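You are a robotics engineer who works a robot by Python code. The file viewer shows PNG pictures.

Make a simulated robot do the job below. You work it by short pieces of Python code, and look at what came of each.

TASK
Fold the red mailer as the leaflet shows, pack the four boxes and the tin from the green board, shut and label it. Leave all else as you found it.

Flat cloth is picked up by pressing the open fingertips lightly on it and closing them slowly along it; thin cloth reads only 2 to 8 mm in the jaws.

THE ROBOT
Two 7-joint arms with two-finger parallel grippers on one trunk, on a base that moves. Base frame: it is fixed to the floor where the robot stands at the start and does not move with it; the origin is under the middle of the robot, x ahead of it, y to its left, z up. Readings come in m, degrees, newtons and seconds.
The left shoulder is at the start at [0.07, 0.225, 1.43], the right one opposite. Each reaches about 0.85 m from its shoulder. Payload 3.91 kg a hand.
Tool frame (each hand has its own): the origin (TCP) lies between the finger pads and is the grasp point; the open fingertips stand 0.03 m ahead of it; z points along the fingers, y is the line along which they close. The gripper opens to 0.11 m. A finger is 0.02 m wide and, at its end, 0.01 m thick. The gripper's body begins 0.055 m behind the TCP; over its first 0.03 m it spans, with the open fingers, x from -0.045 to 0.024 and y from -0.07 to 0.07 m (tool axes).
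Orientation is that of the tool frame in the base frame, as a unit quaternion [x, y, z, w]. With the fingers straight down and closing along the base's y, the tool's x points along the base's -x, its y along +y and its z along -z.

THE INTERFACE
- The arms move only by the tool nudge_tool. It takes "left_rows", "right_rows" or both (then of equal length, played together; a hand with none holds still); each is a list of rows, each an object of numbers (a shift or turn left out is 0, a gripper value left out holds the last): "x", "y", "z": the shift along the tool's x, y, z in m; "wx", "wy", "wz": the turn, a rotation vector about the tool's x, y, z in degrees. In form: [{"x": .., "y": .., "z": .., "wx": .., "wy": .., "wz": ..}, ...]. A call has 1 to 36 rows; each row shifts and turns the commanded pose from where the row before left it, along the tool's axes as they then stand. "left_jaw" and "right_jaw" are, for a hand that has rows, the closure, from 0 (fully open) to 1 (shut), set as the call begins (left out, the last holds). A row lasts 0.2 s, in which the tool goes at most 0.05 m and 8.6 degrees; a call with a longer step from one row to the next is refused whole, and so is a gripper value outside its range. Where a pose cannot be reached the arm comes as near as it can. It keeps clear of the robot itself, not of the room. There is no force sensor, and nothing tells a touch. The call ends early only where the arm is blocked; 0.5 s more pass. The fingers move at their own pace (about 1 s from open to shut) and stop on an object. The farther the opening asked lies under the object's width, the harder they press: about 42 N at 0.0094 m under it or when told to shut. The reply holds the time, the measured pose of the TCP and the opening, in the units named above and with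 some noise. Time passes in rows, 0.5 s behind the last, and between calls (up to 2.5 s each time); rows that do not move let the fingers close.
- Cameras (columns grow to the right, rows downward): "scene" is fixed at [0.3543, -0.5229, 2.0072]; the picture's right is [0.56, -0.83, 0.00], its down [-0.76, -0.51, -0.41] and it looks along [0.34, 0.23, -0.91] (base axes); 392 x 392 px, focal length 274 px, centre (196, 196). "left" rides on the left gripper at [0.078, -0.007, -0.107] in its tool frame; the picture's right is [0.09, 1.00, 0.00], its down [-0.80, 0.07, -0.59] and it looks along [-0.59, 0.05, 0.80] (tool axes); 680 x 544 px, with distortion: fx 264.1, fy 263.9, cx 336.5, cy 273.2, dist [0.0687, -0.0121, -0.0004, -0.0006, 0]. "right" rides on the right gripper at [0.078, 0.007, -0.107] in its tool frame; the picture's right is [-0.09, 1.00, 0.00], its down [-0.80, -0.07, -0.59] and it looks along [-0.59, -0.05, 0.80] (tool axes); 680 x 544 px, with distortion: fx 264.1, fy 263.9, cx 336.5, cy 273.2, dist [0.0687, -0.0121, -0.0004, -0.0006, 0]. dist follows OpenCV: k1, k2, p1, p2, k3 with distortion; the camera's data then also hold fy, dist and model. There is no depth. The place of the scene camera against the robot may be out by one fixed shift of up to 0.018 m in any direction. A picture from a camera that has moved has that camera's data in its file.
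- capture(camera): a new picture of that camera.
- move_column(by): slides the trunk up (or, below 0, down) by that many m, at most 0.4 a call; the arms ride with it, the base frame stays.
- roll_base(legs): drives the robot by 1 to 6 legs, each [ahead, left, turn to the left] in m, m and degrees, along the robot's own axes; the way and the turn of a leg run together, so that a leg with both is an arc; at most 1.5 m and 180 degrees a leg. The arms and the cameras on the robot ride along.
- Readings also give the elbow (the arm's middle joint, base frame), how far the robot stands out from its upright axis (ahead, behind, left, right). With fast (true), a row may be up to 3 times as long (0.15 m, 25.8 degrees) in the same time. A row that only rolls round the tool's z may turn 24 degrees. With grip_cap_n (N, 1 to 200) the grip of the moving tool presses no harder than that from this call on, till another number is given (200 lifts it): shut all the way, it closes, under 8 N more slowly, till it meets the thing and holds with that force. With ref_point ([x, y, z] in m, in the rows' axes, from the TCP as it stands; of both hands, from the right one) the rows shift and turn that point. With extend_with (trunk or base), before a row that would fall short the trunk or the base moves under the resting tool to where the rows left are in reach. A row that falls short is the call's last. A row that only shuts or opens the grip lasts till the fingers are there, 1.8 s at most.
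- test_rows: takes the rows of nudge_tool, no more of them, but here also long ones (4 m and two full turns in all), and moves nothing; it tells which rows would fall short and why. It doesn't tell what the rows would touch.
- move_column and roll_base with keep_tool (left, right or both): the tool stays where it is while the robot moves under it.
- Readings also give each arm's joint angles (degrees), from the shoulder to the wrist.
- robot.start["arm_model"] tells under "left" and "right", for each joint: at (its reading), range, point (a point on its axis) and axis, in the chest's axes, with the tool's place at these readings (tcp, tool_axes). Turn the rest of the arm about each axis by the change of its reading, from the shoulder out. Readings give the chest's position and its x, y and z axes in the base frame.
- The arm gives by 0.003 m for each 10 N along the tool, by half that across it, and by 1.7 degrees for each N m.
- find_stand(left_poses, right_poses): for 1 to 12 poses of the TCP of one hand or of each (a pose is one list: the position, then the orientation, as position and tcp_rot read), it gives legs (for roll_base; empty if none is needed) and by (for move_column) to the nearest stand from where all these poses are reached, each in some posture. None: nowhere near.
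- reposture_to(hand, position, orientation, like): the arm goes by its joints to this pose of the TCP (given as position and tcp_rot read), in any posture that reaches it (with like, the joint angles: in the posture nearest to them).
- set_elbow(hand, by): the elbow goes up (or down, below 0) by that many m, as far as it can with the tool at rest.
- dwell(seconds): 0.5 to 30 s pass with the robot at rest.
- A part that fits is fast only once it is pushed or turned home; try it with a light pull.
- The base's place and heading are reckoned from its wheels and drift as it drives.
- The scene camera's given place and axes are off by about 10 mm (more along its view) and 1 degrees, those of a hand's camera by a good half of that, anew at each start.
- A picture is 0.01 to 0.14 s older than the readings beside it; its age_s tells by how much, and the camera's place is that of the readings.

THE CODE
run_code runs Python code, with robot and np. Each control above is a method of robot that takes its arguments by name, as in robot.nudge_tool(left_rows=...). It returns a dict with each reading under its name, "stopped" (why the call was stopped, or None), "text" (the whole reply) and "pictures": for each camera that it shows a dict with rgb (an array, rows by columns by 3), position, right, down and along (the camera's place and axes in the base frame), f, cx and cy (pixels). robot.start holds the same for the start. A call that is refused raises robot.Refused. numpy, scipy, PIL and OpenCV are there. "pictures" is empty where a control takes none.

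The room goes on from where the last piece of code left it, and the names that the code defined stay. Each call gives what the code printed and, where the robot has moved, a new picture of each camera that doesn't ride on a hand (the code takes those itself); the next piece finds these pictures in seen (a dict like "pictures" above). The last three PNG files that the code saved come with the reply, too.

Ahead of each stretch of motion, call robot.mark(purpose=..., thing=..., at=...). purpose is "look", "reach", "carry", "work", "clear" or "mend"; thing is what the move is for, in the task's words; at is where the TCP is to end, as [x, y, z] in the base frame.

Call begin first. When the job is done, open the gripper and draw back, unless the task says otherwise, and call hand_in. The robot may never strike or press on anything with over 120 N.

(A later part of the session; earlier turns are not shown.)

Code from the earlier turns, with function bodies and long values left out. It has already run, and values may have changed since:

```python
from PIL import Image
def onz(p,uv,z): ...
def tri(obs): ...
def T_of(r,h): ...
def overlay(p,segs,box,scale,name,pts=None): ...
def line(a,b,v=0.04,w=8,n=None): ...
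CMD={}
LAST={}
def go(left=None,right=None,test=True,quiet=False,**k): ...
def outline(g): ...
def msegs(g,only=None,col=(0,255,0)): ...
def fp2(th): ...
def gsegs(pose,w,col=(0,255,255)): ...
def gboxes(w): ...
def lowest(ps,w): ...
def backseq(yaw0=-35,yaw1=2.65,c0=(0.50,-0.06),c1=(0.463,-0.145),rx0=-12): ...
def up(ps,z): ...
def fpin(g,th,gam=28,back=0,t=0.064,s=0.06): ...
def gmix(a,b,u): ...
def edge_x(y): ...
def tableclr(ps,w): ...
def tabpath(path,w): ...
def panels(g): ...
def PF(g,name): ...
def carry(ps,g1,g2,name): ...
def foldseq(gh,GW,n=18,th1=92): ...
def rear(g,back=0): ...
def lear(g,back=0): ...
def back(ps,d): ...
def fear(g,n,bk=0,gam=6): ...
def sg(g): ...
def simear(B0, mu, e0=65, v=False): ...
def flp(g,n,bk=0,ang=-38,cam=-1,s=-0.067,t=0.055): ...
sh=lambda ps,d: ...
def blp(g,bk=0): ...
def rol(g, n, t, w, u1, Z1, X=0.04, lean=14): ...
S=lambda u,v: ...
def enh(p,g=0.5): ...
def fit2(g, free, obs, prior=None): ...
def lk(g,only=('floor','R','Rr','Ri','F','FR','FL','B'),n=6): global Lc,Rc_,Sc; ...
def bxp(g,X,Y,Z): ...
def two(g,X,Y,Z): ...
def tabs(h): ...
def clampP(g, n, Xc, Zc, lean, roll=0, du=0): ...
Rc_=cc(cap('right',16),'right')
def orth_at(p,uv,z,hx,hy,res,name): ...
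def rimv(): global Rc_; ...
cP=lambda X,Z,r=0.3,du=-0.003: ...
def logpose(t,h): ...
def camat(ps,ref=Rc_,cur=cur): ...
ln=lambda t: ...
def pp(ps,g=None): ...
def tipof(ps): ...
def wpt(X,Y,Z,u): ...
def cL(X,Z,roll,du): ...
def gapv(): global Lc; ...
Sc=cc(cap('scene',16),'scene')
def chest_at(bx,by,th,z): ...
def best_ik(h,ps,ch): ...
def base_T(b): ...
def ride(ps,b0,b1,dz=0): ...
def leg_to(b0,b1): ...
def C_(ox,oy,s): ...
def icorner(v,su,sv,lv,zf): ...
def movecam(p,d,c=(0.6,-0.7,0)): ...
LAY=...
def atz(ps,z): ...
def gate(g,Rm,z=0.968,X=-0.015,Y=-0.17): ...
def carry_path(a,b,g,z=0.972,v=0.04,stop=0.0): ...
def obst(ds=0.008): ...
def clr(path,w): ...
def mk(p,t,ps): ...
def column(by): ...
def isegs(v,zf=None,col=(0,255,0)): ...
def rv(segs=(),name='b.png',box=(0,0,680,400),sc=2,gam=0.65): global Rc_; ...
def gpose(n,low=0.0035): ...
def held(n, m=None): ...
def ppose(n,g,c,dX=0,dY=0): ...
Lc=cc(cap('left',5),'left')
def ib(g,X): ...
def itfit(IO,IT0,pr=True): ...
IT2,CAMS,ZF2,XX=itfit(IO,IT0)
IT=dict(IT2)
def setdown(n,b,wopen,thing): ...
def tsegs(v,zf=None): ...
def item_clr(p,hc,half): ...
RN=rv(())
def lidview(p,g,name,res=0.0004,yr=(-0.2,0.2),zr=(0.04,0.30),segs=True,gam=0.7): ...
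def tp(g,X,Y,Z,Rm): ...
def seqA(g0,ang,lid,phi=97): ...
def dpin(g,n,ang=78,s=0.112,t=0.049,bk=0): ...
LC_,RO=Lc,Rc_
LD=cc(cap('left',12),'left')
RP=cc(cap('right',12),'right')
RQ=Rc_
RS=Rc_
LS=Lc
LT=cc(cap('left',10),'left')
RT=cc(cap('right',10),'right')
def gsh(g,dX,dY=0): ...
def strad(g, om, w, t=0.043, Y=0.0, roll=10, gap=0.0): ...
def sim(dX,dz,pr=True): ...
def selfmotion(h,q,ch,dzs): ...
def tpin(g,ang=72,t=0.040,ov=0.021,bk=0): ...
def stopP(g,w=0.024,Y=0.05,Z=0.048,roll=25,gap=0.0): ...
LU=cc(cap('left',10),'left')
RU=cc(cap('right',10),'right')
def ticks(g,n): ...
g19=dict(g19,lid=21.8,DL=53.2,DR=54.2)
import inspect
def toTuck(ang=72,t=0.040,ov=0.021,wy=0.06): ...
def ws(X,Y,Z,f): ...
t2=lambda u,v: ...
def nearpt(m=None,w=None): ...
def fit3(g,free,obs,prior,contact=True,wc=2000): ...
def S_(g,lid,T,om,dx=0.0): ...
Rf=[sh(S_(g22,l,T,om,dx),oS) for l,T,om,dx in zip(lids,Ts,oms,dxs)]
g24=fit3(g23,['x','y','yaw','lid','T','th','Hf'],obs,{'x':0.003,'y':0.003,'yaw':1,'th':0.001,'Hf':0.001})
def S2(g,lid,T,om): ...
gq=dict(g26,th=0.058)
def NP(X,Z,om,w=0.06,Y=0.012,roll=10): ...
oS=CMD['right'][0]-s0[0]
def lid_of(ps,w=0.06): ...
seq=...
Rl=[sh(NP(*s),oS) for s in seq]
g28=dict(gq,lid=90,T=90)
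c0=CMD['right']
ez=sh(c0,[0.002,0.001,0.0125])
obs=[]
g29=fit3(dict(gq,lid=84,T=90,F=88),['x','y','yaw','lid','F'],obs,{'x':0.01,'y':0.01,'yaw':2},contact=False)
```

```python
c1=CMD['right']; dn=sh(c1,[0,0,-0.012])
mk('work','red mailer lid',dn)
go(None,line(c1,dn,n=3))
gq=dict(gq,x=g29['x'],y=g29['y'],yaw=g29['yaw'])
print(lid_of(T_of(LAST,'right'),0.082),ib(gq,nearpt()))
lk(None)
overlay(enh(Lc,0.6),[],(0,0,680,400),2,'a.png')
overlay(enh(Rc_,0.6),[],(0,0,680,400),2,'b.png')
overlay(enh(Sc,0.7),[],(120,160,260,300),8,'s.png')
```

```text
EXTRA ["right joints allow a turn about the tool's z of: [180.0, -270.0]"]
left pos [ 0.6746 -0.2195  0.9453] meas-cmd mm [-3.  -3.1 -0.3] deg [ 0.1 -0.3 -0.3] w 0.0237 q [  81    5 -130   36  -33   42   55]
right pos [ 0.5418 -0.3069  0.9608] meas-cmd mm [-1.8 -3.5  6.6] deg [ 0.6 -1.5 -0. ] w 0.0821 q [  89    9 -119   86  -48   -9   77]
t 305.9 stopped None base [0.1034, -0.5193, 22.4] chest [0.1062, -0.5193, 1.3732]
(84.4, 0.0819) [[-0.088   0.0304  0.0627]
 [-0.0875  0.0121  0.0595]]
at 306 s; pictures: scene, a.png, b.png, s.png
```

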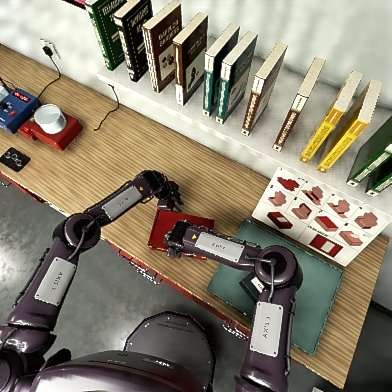

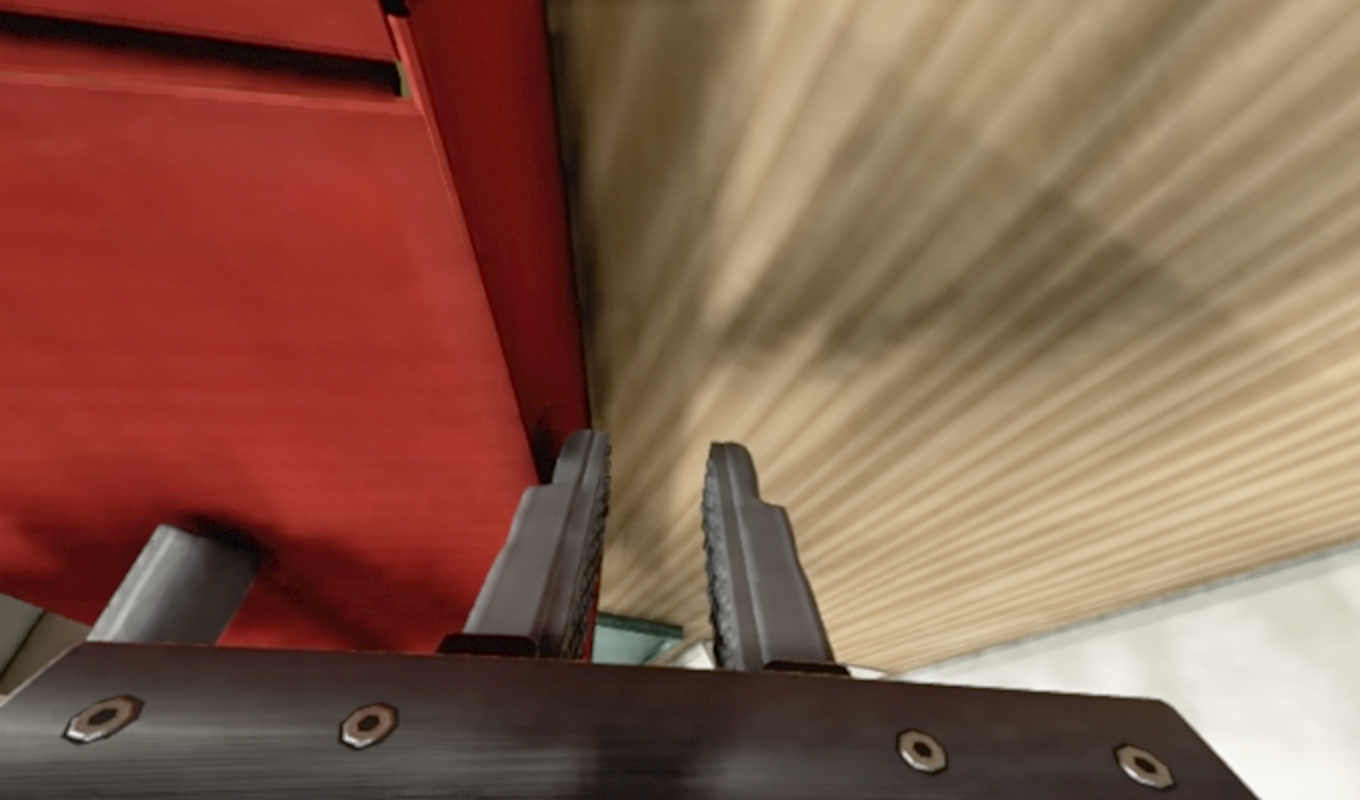

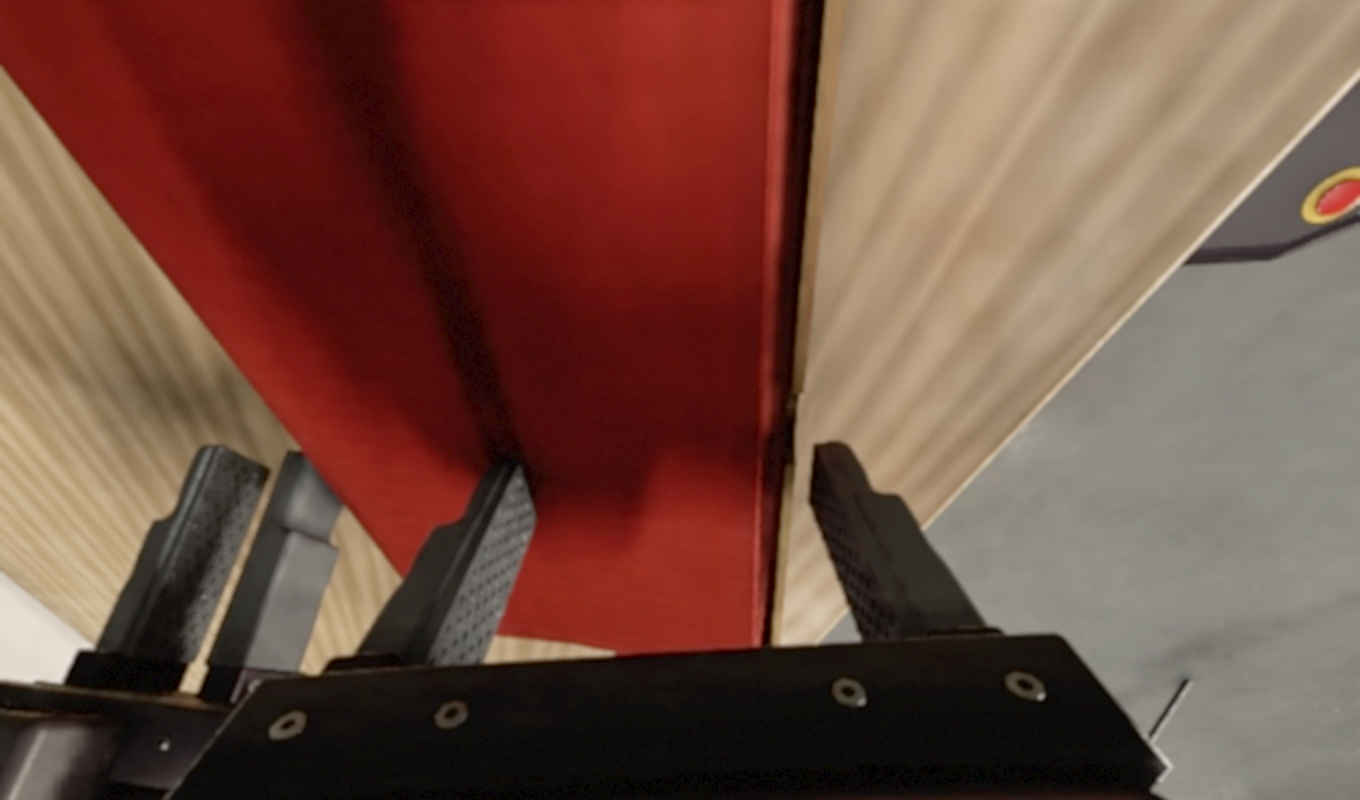

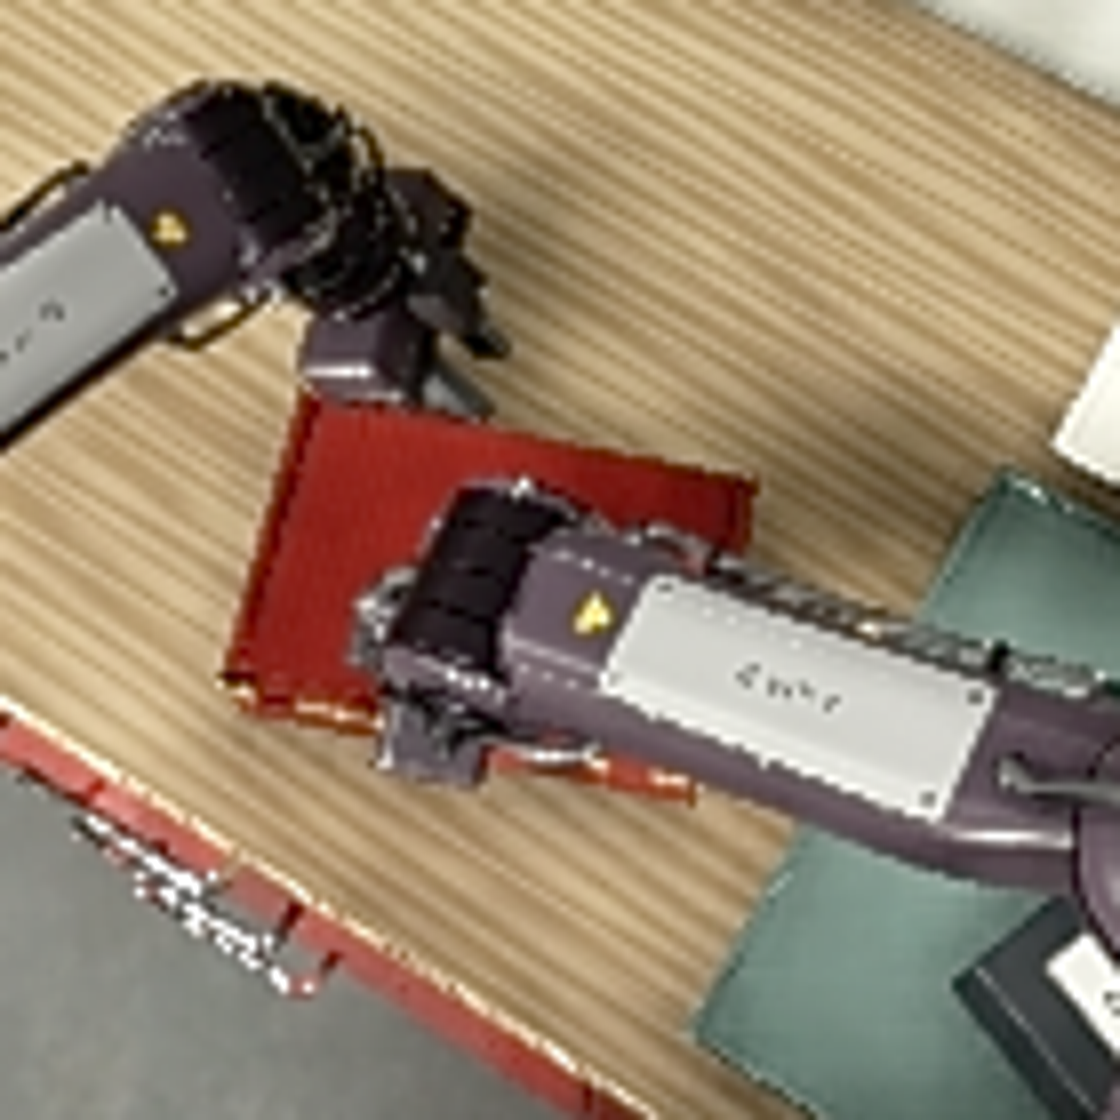

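```python
LB,RB,SB=Lc,Rc_,Sc
for n,it in IT.items(): print(n,{k:(round(float(v),4) if np.isscalar(v) and not isinstance(v,str) else v) for k,v in it.items()})
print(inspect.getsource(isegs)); 
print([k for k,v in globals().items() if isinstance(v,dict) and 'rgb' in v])
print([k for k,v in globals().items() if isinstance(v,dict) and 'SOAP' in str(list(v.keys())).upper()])
print(outline(gq)['DL'])
```

```text
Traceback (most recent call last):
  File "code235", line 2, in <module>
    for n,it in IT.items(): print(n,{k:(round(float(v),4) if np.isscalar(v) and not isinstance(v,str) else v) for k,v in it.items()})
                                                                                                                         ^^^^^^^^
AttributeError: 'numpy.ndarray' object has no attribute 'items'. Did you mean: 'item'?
at 306 s; pictures: none, as the robot has not moved
```

```python
for n,it in IT.items(): print(n,np.round(it,4))
G_=dict(globals())
print([k for k,v in G_.items() if isinstance(v,dict) and 'rgb' in v])
print([(k,list(v.keys())) for k,v in G_.items() if isinstance(v,dict) and set(map(str,v.keys()))&set(IT.keys())])
print(np.round(outline(gq)['DL'],4))
```

```text
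green [ 0.5389 -0.824  -8.033   0.0235  0.0368  0.8875]
white [  0.7563  -0.5346 -24.6829   0.0273   0.0372   0.8856]
blue [ 0.6897 -0.8348 29.4     0.0266  0.054   0.883 ]
yellow [ 0.8072 -0.8412 13.4668  0.0126  0.0351  0.8865]
label [  0.6259  -0.6717 -18.8185   0.0569   0.0386   0.9402]
tray [ 0.6562 -0.7033  3.3724  0.1695  0.2175  0.8708]
disp [  0.5982  -0.6621 -18.2296   0.0538   0.0593   0.9371]
tin [ 0.785  -0.7472 22.      0.025   0.025   0.885 ]
['S0', 'L0', 'R0', 'p', 'L1', 'R1', 'tc', 'L2', 'L3', 'R3', 'l2', 'l3', 'S3', 'S4', 'L4', 'R4', 'L5', 'R5', 'l5', 'r5', 'Lc', 'Rc_', 'r6', 'l6', 'S6', 'Sc', 'r7', 'l7', 'r8', 'l8', 'r9', 'l9', 'l10', 'r10', 'c2', 'RA', 'LA', 'SA', 'RB', 'LB', 'SB', 'RC', 'RD_', 'RE', 'RF', 'RG_', 'RH', 'RI', 'RJ', 'RK', 'RL', 'RM', 'RN', 'LC_', 'RO', 'LD', 'RP', 'RQ', 'RS', 'LS', 'LT', 'RT', 'ST', 'LU', 'RU', 'L55', 'R55', 'S55']
[('IT0', ['green', 'white', 'blue', 'yellow', 'label', 'tray', 'disp']), ('IT', ['green', 'white', 'blue', 'yellow', 'label', 'tray', 'disp', 'tin']), ('LAY', ['green', 'white', 'yellow', 'tin', 'blue']), ('IT2', ['green', 'white', 'blue', 'yellow', 'label', 'tray', 'disp'])]
[[0.002  0.    ]
 [0.0035 0.012 ]
 [0.01   0.026 ]
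 [0.022  0.039 ]
 [0.042  0.052 ]
 [0.065  0.061 ]
 [0.1225 0.061 ]
 [0.1415 0.    ]]
at 306 s; pictures: none, as the robot has not moved
```

```python
print(LAY)
for n,it in IT2.items(): print(n,np.round(it,4))
for nm in ('RS','LS','LT','RT','LU','RU','RQ','RP'):
    p=globals()[nm]; print(nm,ib(g19,p['position'])[0],np.round(np.array(p['along']),2))
W_=np.hstack([enh(LT,0.6)['rgb'],enh(RT,0.6)['rgb']]); W2=np.hstack([enh(LU,0.6)['rgb'],enh(RU,0.6)['rgb']])
Image.fromarray(np.vstack([W_,W2])).save('a.png')
W_=np.hstack([enh(LS,0.6)['rgb'],enh(RS,0.6)['rgb']]); W2=np.hstack([enh(RP,0.6)['rgb'],enh(RQ,0.6)['rgb']])
Image.fromarray(np.vstack([W_,W2])).save('b.png')
```

```text
{'green': (0, 20, 0.0, 0.0485, -0.0475, 0), 'white': (0, 24, 0.008, 0.0445, 0.0475, 0), 'yellow': (0, 18, 0.0, 0.0095, -0.053, 0), 'tin': (0, 12, 0.0, -0.036, -0.057, 0), 'blue': (90, 18, 0.0, -0.0245, 0.043, 90)}
green [ 0.5389 -0.824  -8.033   0.0235  0.0368  0.8875]
white [  0.7563  -0.5346 -24.6829   0.0273   0.0372   0.8856]
blue [ 0.6935 -0.8358 29.7026  0.0269  0.0545  0.8788]
yellow [ 0.8045 -0.8439 13.4668  0.0126  0.0351  0.8865]
label [  0.6259  -0.6717 -18.8185   0.0569   0.0386   0.9402]
tray [ 0.6562 -0.7033  3.3724  0.1695  0.2175  0.8708]
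disp [  0.5982  -0.6621 -18.2296   0.0538   0.0593   0.9371]
RS [-0.1666 -0.0772  0.097 ] [0.97 0.22 0.1 ]
LS [-0.1512  0.0873  0.0983] [0.85 0.52 0.08]
LT [-0.1516  0.0873  0.0999] [0.85 0.51 0.06]
RT [-0.1667 -0.0764  0.0982] [0.97 0.23 0.09]
LU [-0.1194  0.2131  0.193 ] [ 0.91 -0.09 -0.4 ]
RU [-0.1404 -0.2135  0.1941] [ 0.61  0.7  -0.37]
RQ [-0.1385 -0.0769  0.1867] [ 0.94  0.21 -0.28]
RP [-0.071  -0.0835  0.2632] [ 0.74  0.16 -0.66]
at 306 s; pictures: a.png, b.png
```

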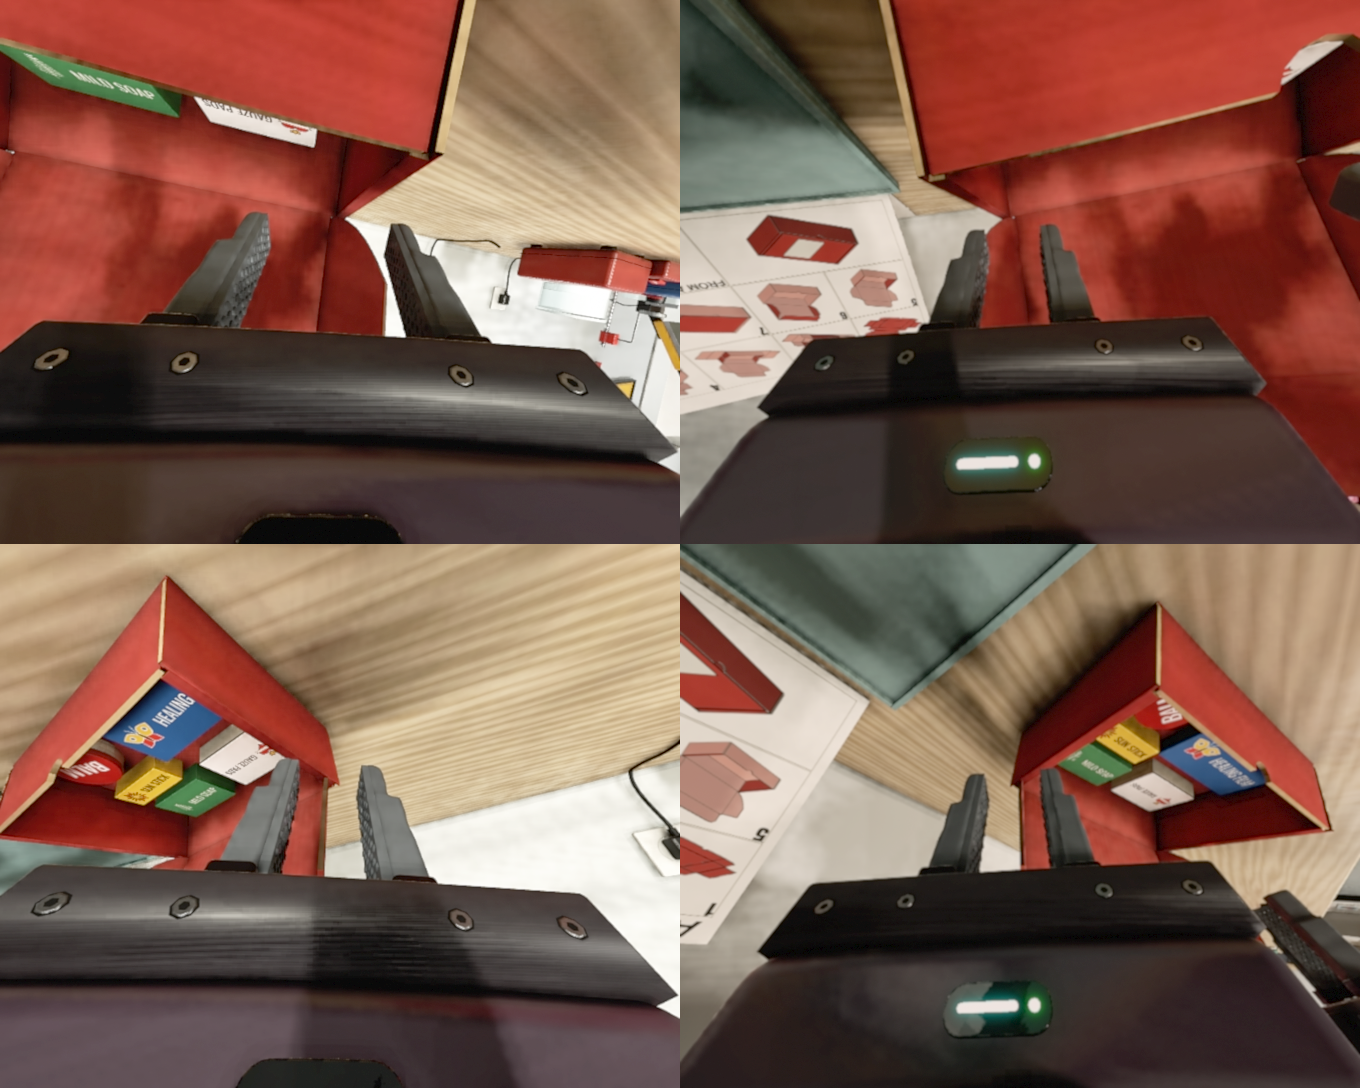

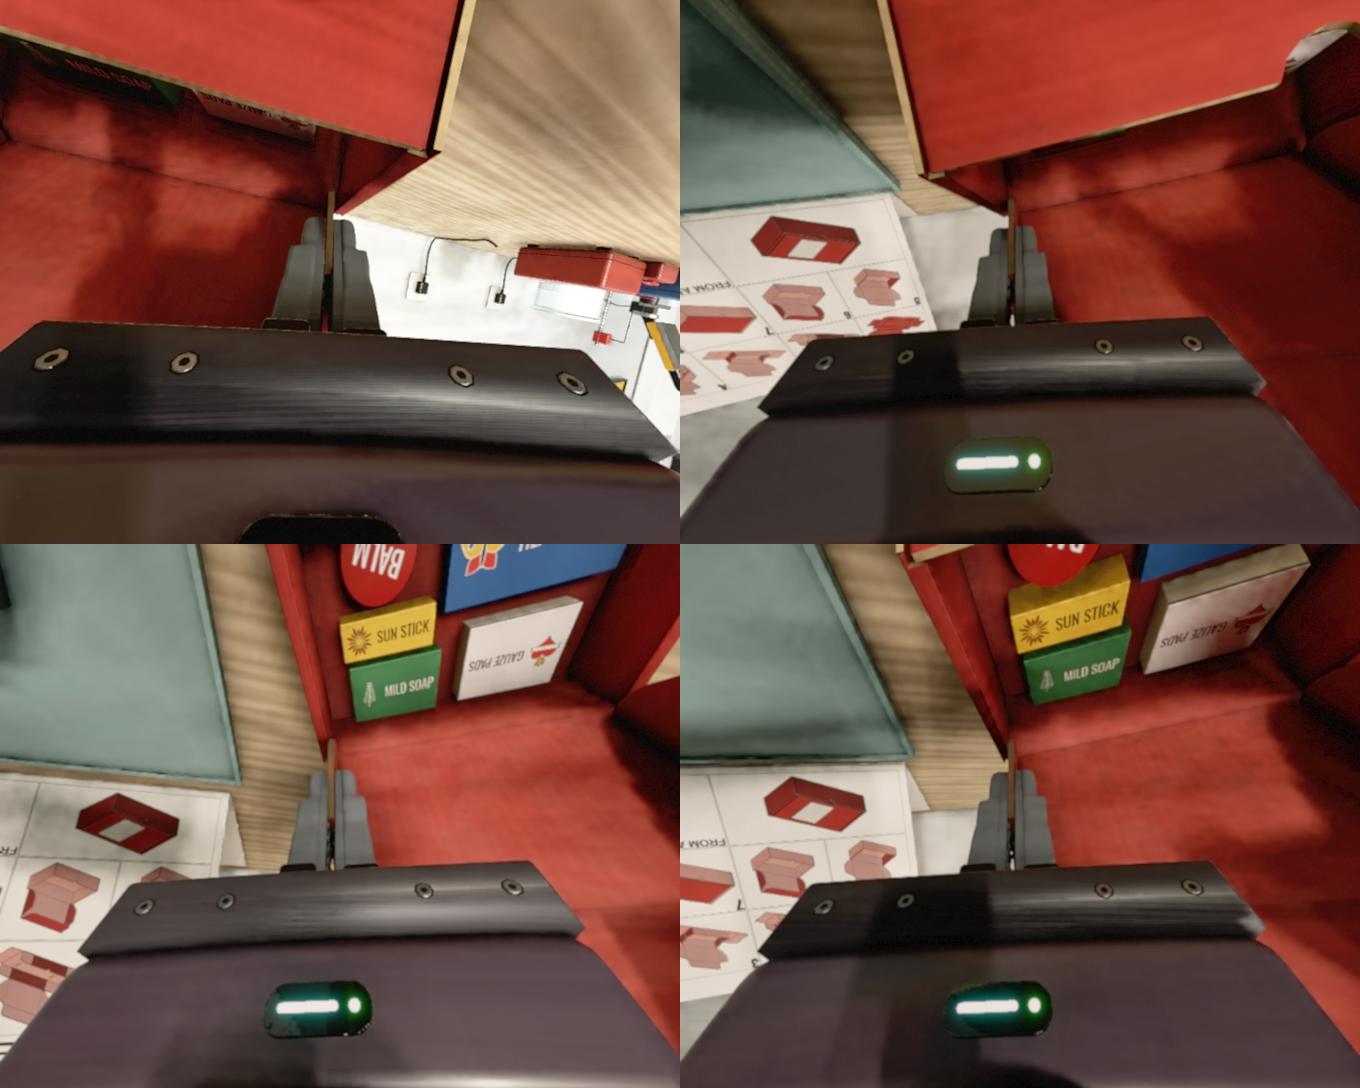

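```python
def inb(g,X,Y,hx,hy,h,yaw=0):
    p=bxp(g,X,Y,0); return np.array([p[0],p[1],g['yaw']+yaw,hx,hy,g['z']+h])
its={'green':(0.0485,-0.0475,0.0235,0.0368,0.0205),'white':(0.0445,0.0475,0.0273,0.0372,0.0186),'yellow':(0.0095,-0.053,0.0126,0.0351,0.0195),'tin':(-0.036,-0.057,0.025,0.025,0.018),'blue':(-0.0245,0.043,0.0269,0.0545,0.012)}
sg=sum([isegs(inb(g19,*v),g19['z'],(0,255,255)) for v in its.values()],[])+msegs(g19,('floor','Lr','Rr','F'))
overlay(enh(RU,0.45),sg,(380,120,660,330),4.5,'a.png')
overlay(enh(RP,0.45),sg,(400,0,680,200),4.5,'b.png')
overlay(enh(RU,0.45),[],(380,120,660,330),4.5,'s.png')
```

```text
at 306 s; pictures: a.png, b.png, s.png
```

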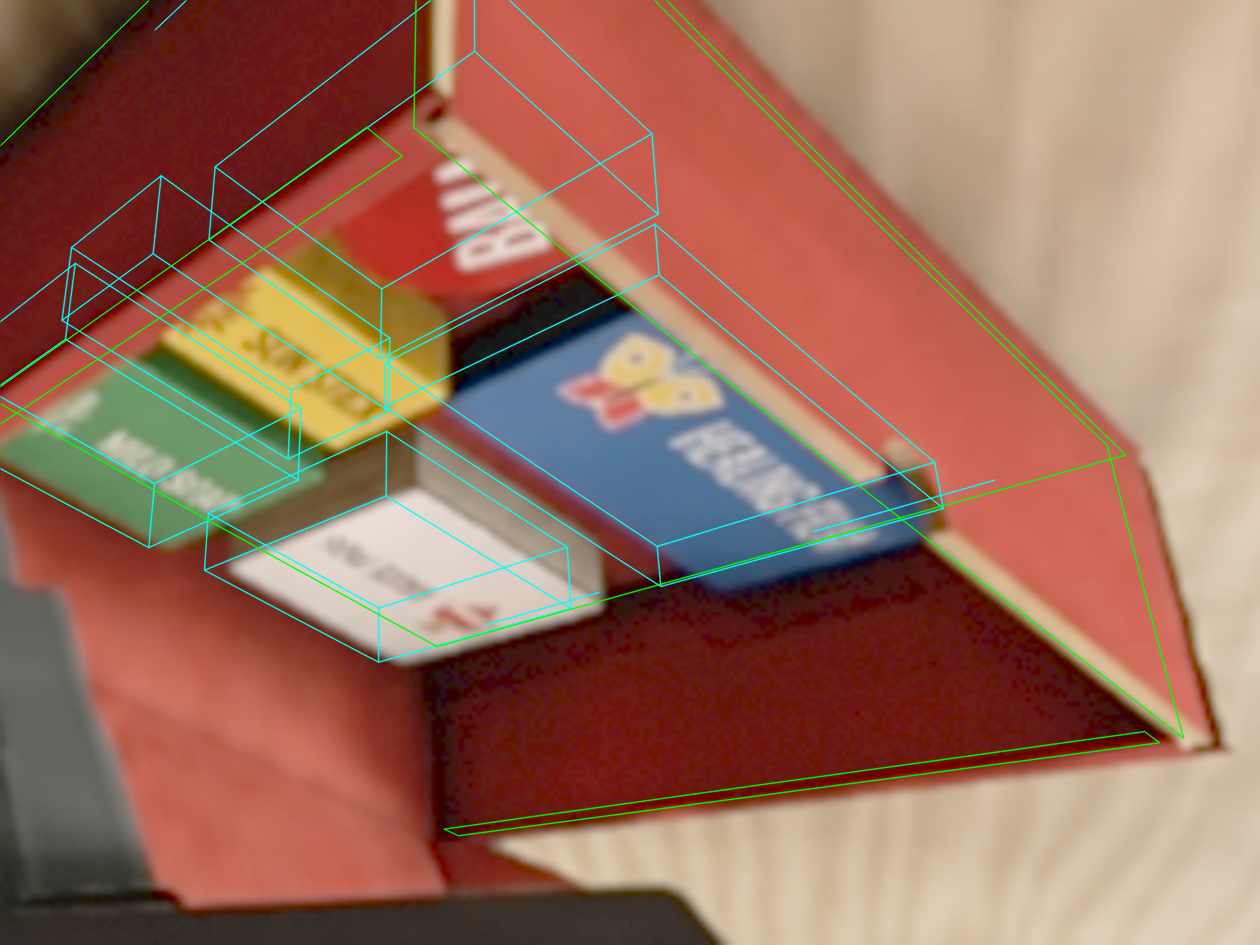

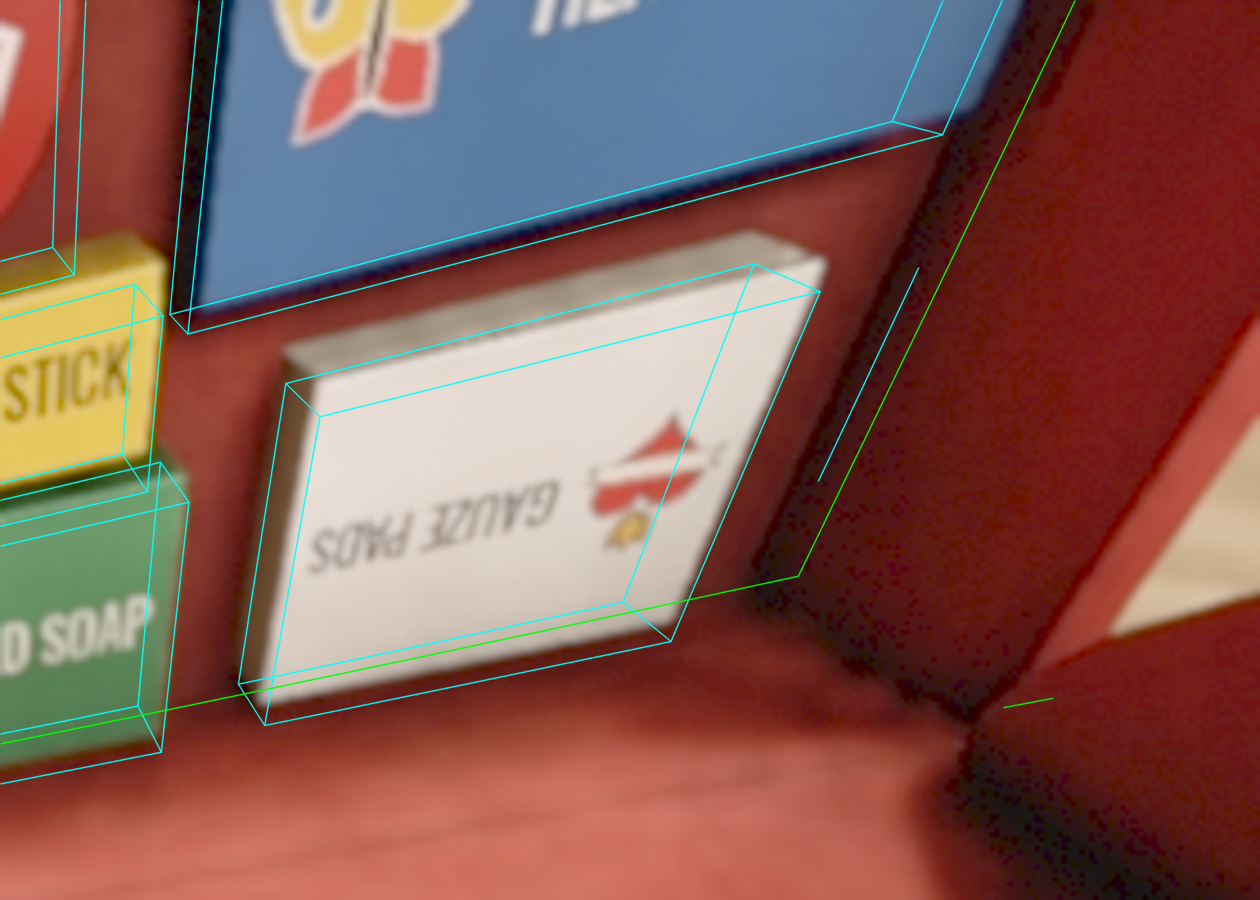

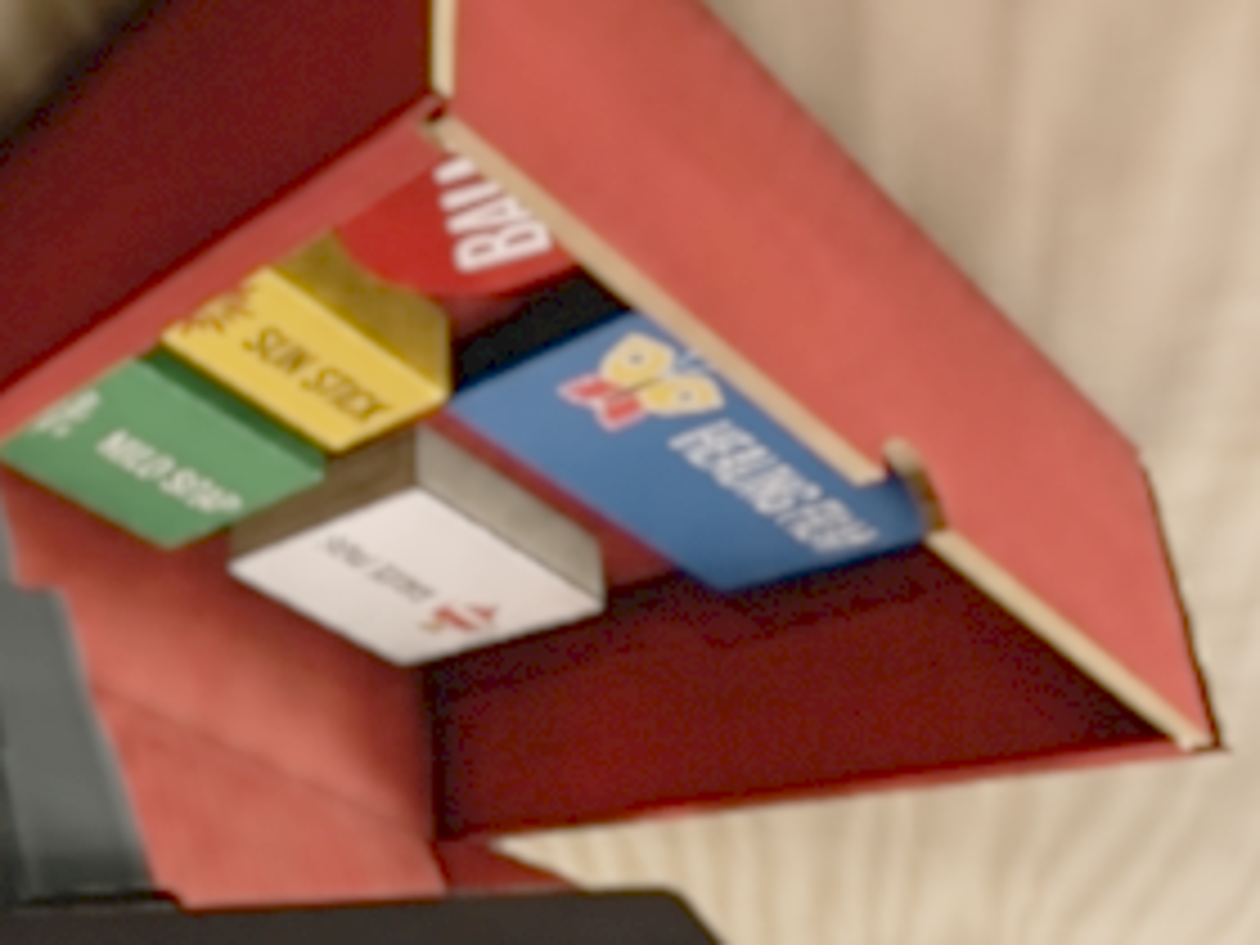

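```python
cu=C_(380,120,4.5); cp_=C_(400,0,4.5)
for nm,a,b in (('blue back-left top',(730,592),(975,108)),('blue back-right top',(447,408),(202,315)),('white back-left top',(403,665),(673,622)),('white front-left top',(604,608),(826,262)),('white front-left foot',(598,545),(752,232)),('white front-right foot',(418,427),(285,348)),('hinge left corner',(440,843),(968,722))):
    X,r=tri([(RU,np.array(cu(*a))),(RP,np.array(cp_(*b)))]); print(nm,ib(g19,X)[0],r)
for h in (0.010,0.012,0.014,0.016):
    print(h,[ib(g19,onz(RP,np.array([cp_(*b)]),g19['z']+h))[0] for b in ((975,108),(202,315))],[ib(g19,onz(RU,np.array([cu(*b)]),g19['z']+h))[0] for b in ((730,592),(447,408))])
print('wall foot RP',ib(g19,onz(RP,np.array([cp_(*b) for b in ((752,575),(850,360),(945,165))]),g19['z'])))
print('wall foot RU',ib(g19,onz(RU,np.array([cu(*b) for b in ((610,592),(675,572))]),g19['z'])))
overlay(enh(RP,0.35),[],(560,0,680,140),8,'a.png')
for nm in ('RN','RO','RM','RL','LD','LC_'):
    p=globals()[nm]; print(nm,ib(g19,p['position'])[0],np.round(np.array(p['along']),2))
W_=np.hstack([enh(RN,0.6)['rgb'],enh(RO,0.6)['rgb']]); W2=np.hstack([enh(LC_,0.6)['rgb'],enh(LD,0.6)['rgb']])
Image.fromarray(np.vstack([W_,W2])).save('b.png')
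```

```text
blue back-left top [-0.0058  0.0994  0.0165] [array([-6. ,  0.5]), array([  8.2, -10.7])]
blue back-right top [-0.005  -0.0089  0.0167] [array([-5.2,  1.3]), array([ 3.5, -7.7])]
white back-left top [0.0632 0.0806 0.0241] [array([-1.5,  0.2]), array([ 1.9, -2.3])]
white front-left top [0.0103 0.0822 0.0223] [array([-2.2,  0.2]), array([ 2.9, -3.7])]
white front-left foot [0.0094 0.0802 0.0048] [array([-1.9,  0.2]), array([ 2.3, -3.2])]
white front-right foot [0.0093 0.0083 0.0044] [array([-1.4,  0.3]), array([ 1.1, -2. ])]
hinge left corner [0.0634 0.0979 0.0734] [array([-0.8,  0.1]), array([ 1.3, -1.3])]
0.01 [array([0.0007, 0.1021, 0.01  ]), array([ 0.0009, -0.0088,  0.01  ])] [array([-0.0056,  0.1133,  0.01  ]), array([-0.0043,  0.0003,  0.01  ])]
0.012 [array([0.0002, 0.1006, 0.012 ]), array([ 0.0004, -0.0094,  0.012 ])] [array([-0.007 ,  0.1097,  0.012 ]), array([-0.0058, -0.002 ,  0.012 ])]
0.014 [array([-0.0004,  0.0991,  0.014 ]), array([-0.0002, -0.01  ,  0.014 ])] [array([-0.0085,  0.1062,  0.014 ]), array([-0.0073, -0.0043,  0.014 ])]
0.016 [array([-0.001 ,  0.0977,  0.016 ]), array([-0.0008, -0.0106,  0.016 ])] [array([-0.01  ,  0.1026,  0.016 ]), array([-0.0088, -0.0066,  0.016 ])]
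wall foot RP [[0.0721 0.1078 0.    ]
 [0.0361 0.1078 0.    ]
 [0.0102 0.1088 0.    ]]
wall foot RU [[0.0221 0.1137 0.    ]
 [0.0058 0.1129 0.    ]]
RN [-0.0369 -0.0679  0.109 ] [-0.26  0.78 -0.57]
RO [ 0.0634 -0.3012  0.2603] [-0.24  0.72 -0.65]
RM [-0.0362 -0.0723  0.144 ] [-0.26  0.78 -0.57]
RL [-0.1078 -0.6459  0.1534] [-0.37  0.74 -0.57]
LD [-0.0561  0.0916  0.2534] [ 0.62  0.4  -0.67]
LC_ [0.0731 0.2835 0.2512] [ 0.33 -0.67 -0.66]
at 306 s; pictures: a.png, b.png
```

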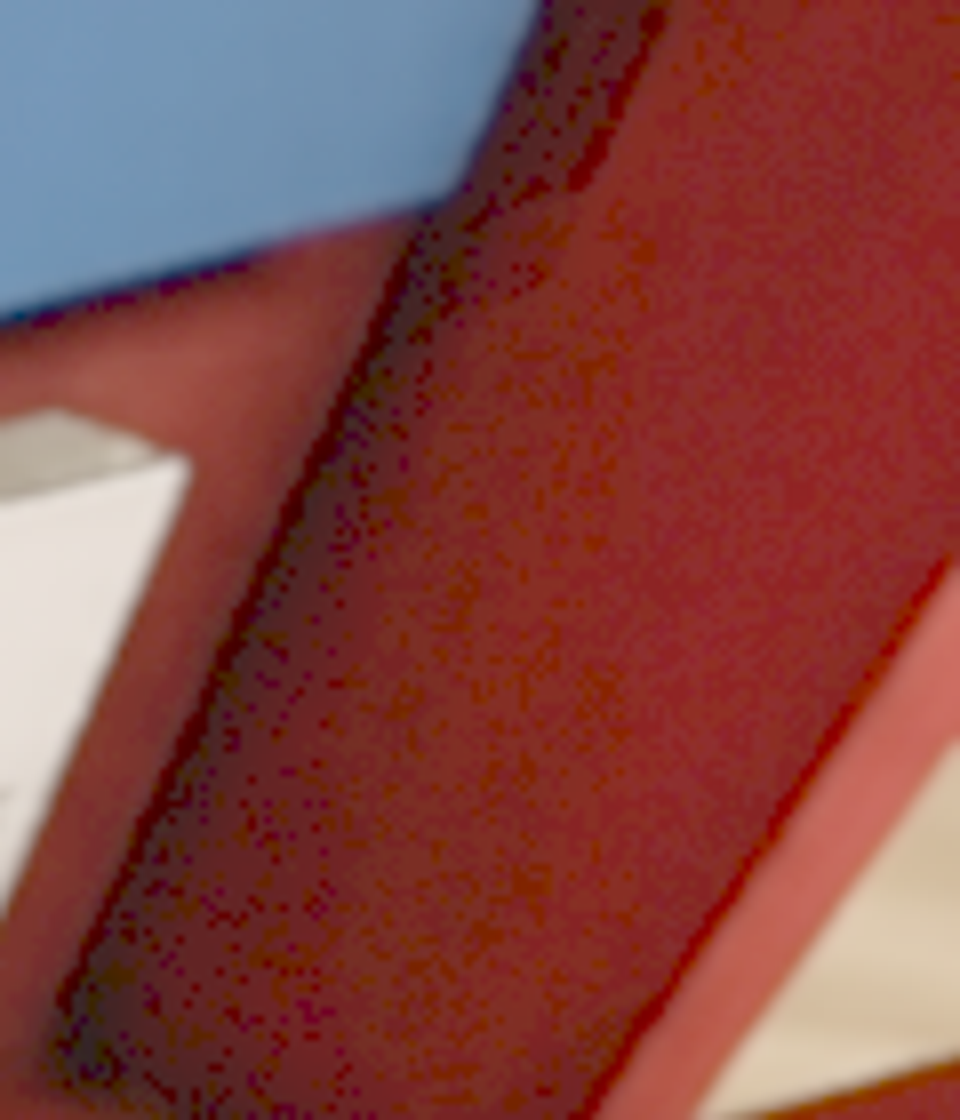

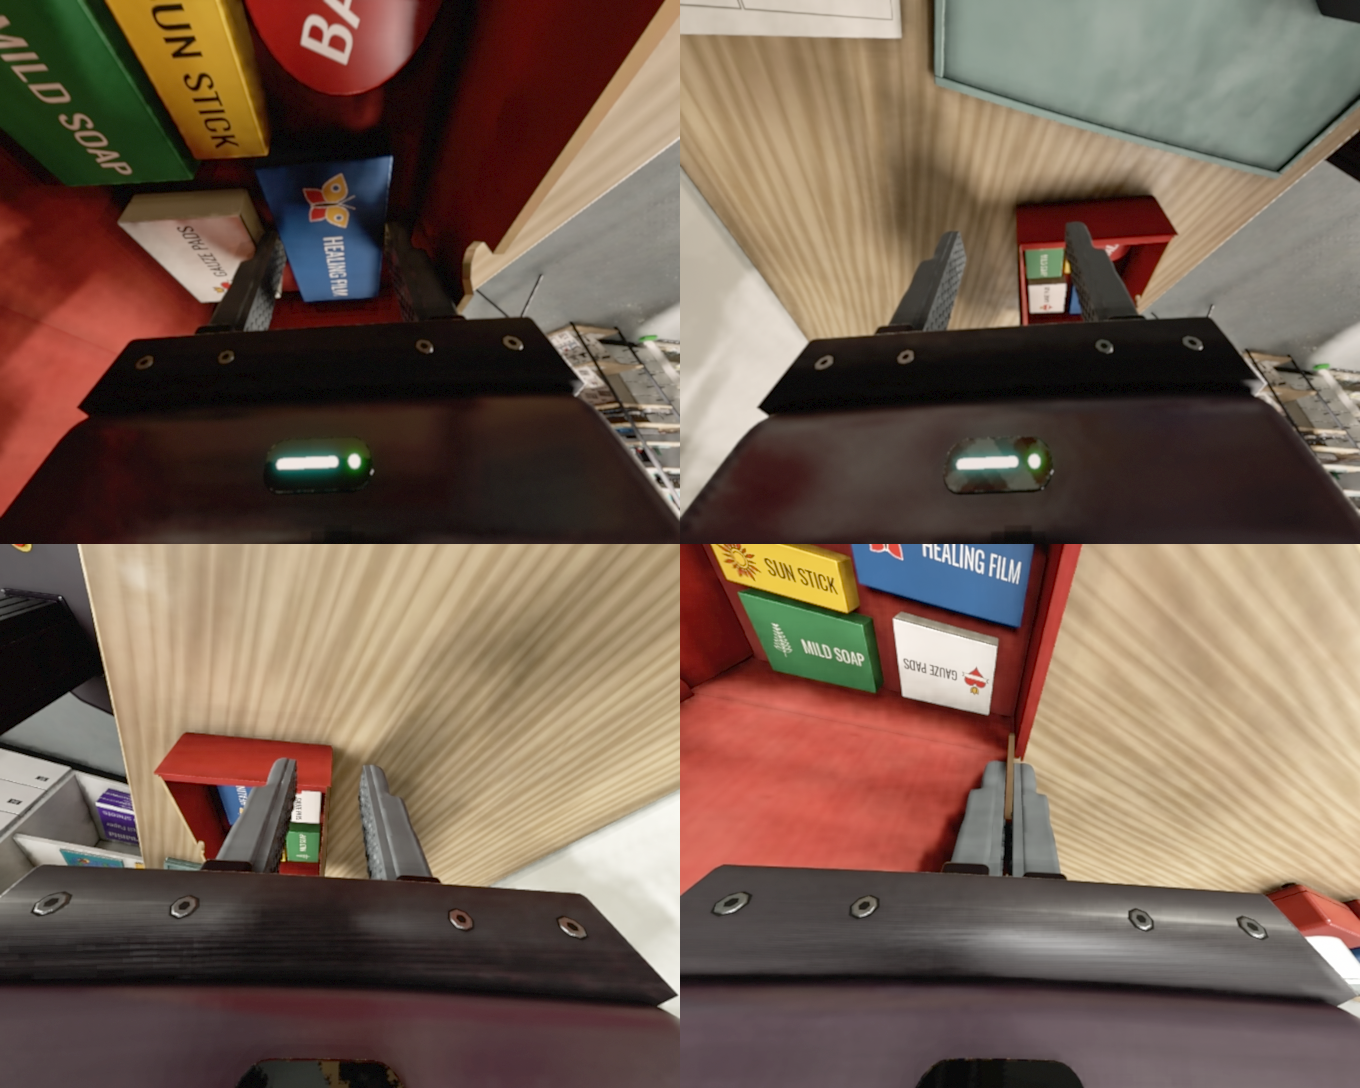

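```python
def recam(p,m_now,m_then):
    D=m_then[1]@m_now[1].T; q=dict(p)
    q['position']=m_then[0]+D@(np.array(p['position'])-m_now[0])
    for k in ('right','down','along'): q[k]=D@np.array(p[k])
    return q
print([k for k in Rc_.keys()])
R57=recam(Rc_,T_of(LAST,'right'),(np.array([0.5451,-0.3042,1.0132]),Rf[-1][1]))
cr=C_(240,0,3.5)
print('notch',ib(g24,onz(R57,np.array([cr(*b) for b in ((790,595),(745,715))]),g24['z']+0.068)))
for h in (0.010,0.012,0.016):
    print(h,'blue right end',ib(g24,onz(R57,np.array([cr(*b) for b in ((675,440),(795,455))]),g24['z']+h)).tolist())
print('tin edge',ib(g24,onz(R57,np.array([cr(*b) for b in ((715,30),(700,170),(730,255),(790,295),(830,295))]),g24['z']+0.018)))
print('white RU',ib(g19,onz(RU,np.array([cu(*b) for b in ((598,545),(418,427))]),g19['z'])).tolist(),'RP',ib(g19,onz(RP,np.array([cp_(*b) for b in ((752,232),(285,348))]),g19['z'])).tolist())
print('notch RU',ib(g19,onz(RU,np.array([cu(*b) for b in ((870,480),(930,535))]),g19['z']+0.068)).tolist())
overlay(enh(LU,0.45),[],(60,110,300,290),5,'a.png')
overlay(enh(LD,0.45),[],(140,0,400,200),4.5,'b.png')
overlay(enh(RQ,0.45),[],(420,0,680,200),4.5,'s.png')
```

```text
['position', 'right', 'down', 'along', 'f', 'cx', 'cy', 'fy', 'dist', 'model', 'age_s', 'rgb', 'clock']
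notch [[-0.0769 -0.0062  0.068 ]
 [-0.0757  0.0145  0.068 ]]
0.01 blue right end [[-0.0274, -0.0008, 0.01], [-0.0519, -0.002, 0.01]]
0.012 blue right end [[-0.0283, -0.0016, 0.012], [-0.0526, -0.0028, 0.012]]
0.016 blue right end [[-0.0302, -0.0032, 0.016], [-0.054, -0.0044, 0.016]]
tin edge [[-0.0249 -0.059   0.018 ]
 [-0.0265 -0.0432  0.018 ]
 [-0.0346 -0.0327  0.018 ]
 [-0.0465 -0.0282  0.018 ]
 [-0.0529 -0.0287  0.018 ]]
white RU [[0.0116, 0.0885, 0.0], [0.0115, 0.0139, 0.0]] RP [[0.0126, 0.0825, 0.0], [0.0118, 0.0093, 0.0]]
notch RU [[-0.0756, -0.0118, 0.068], [-0.0748, 0.0089, 0.068]]
at 306 s; pictures: a.png, b.png, s.png
```

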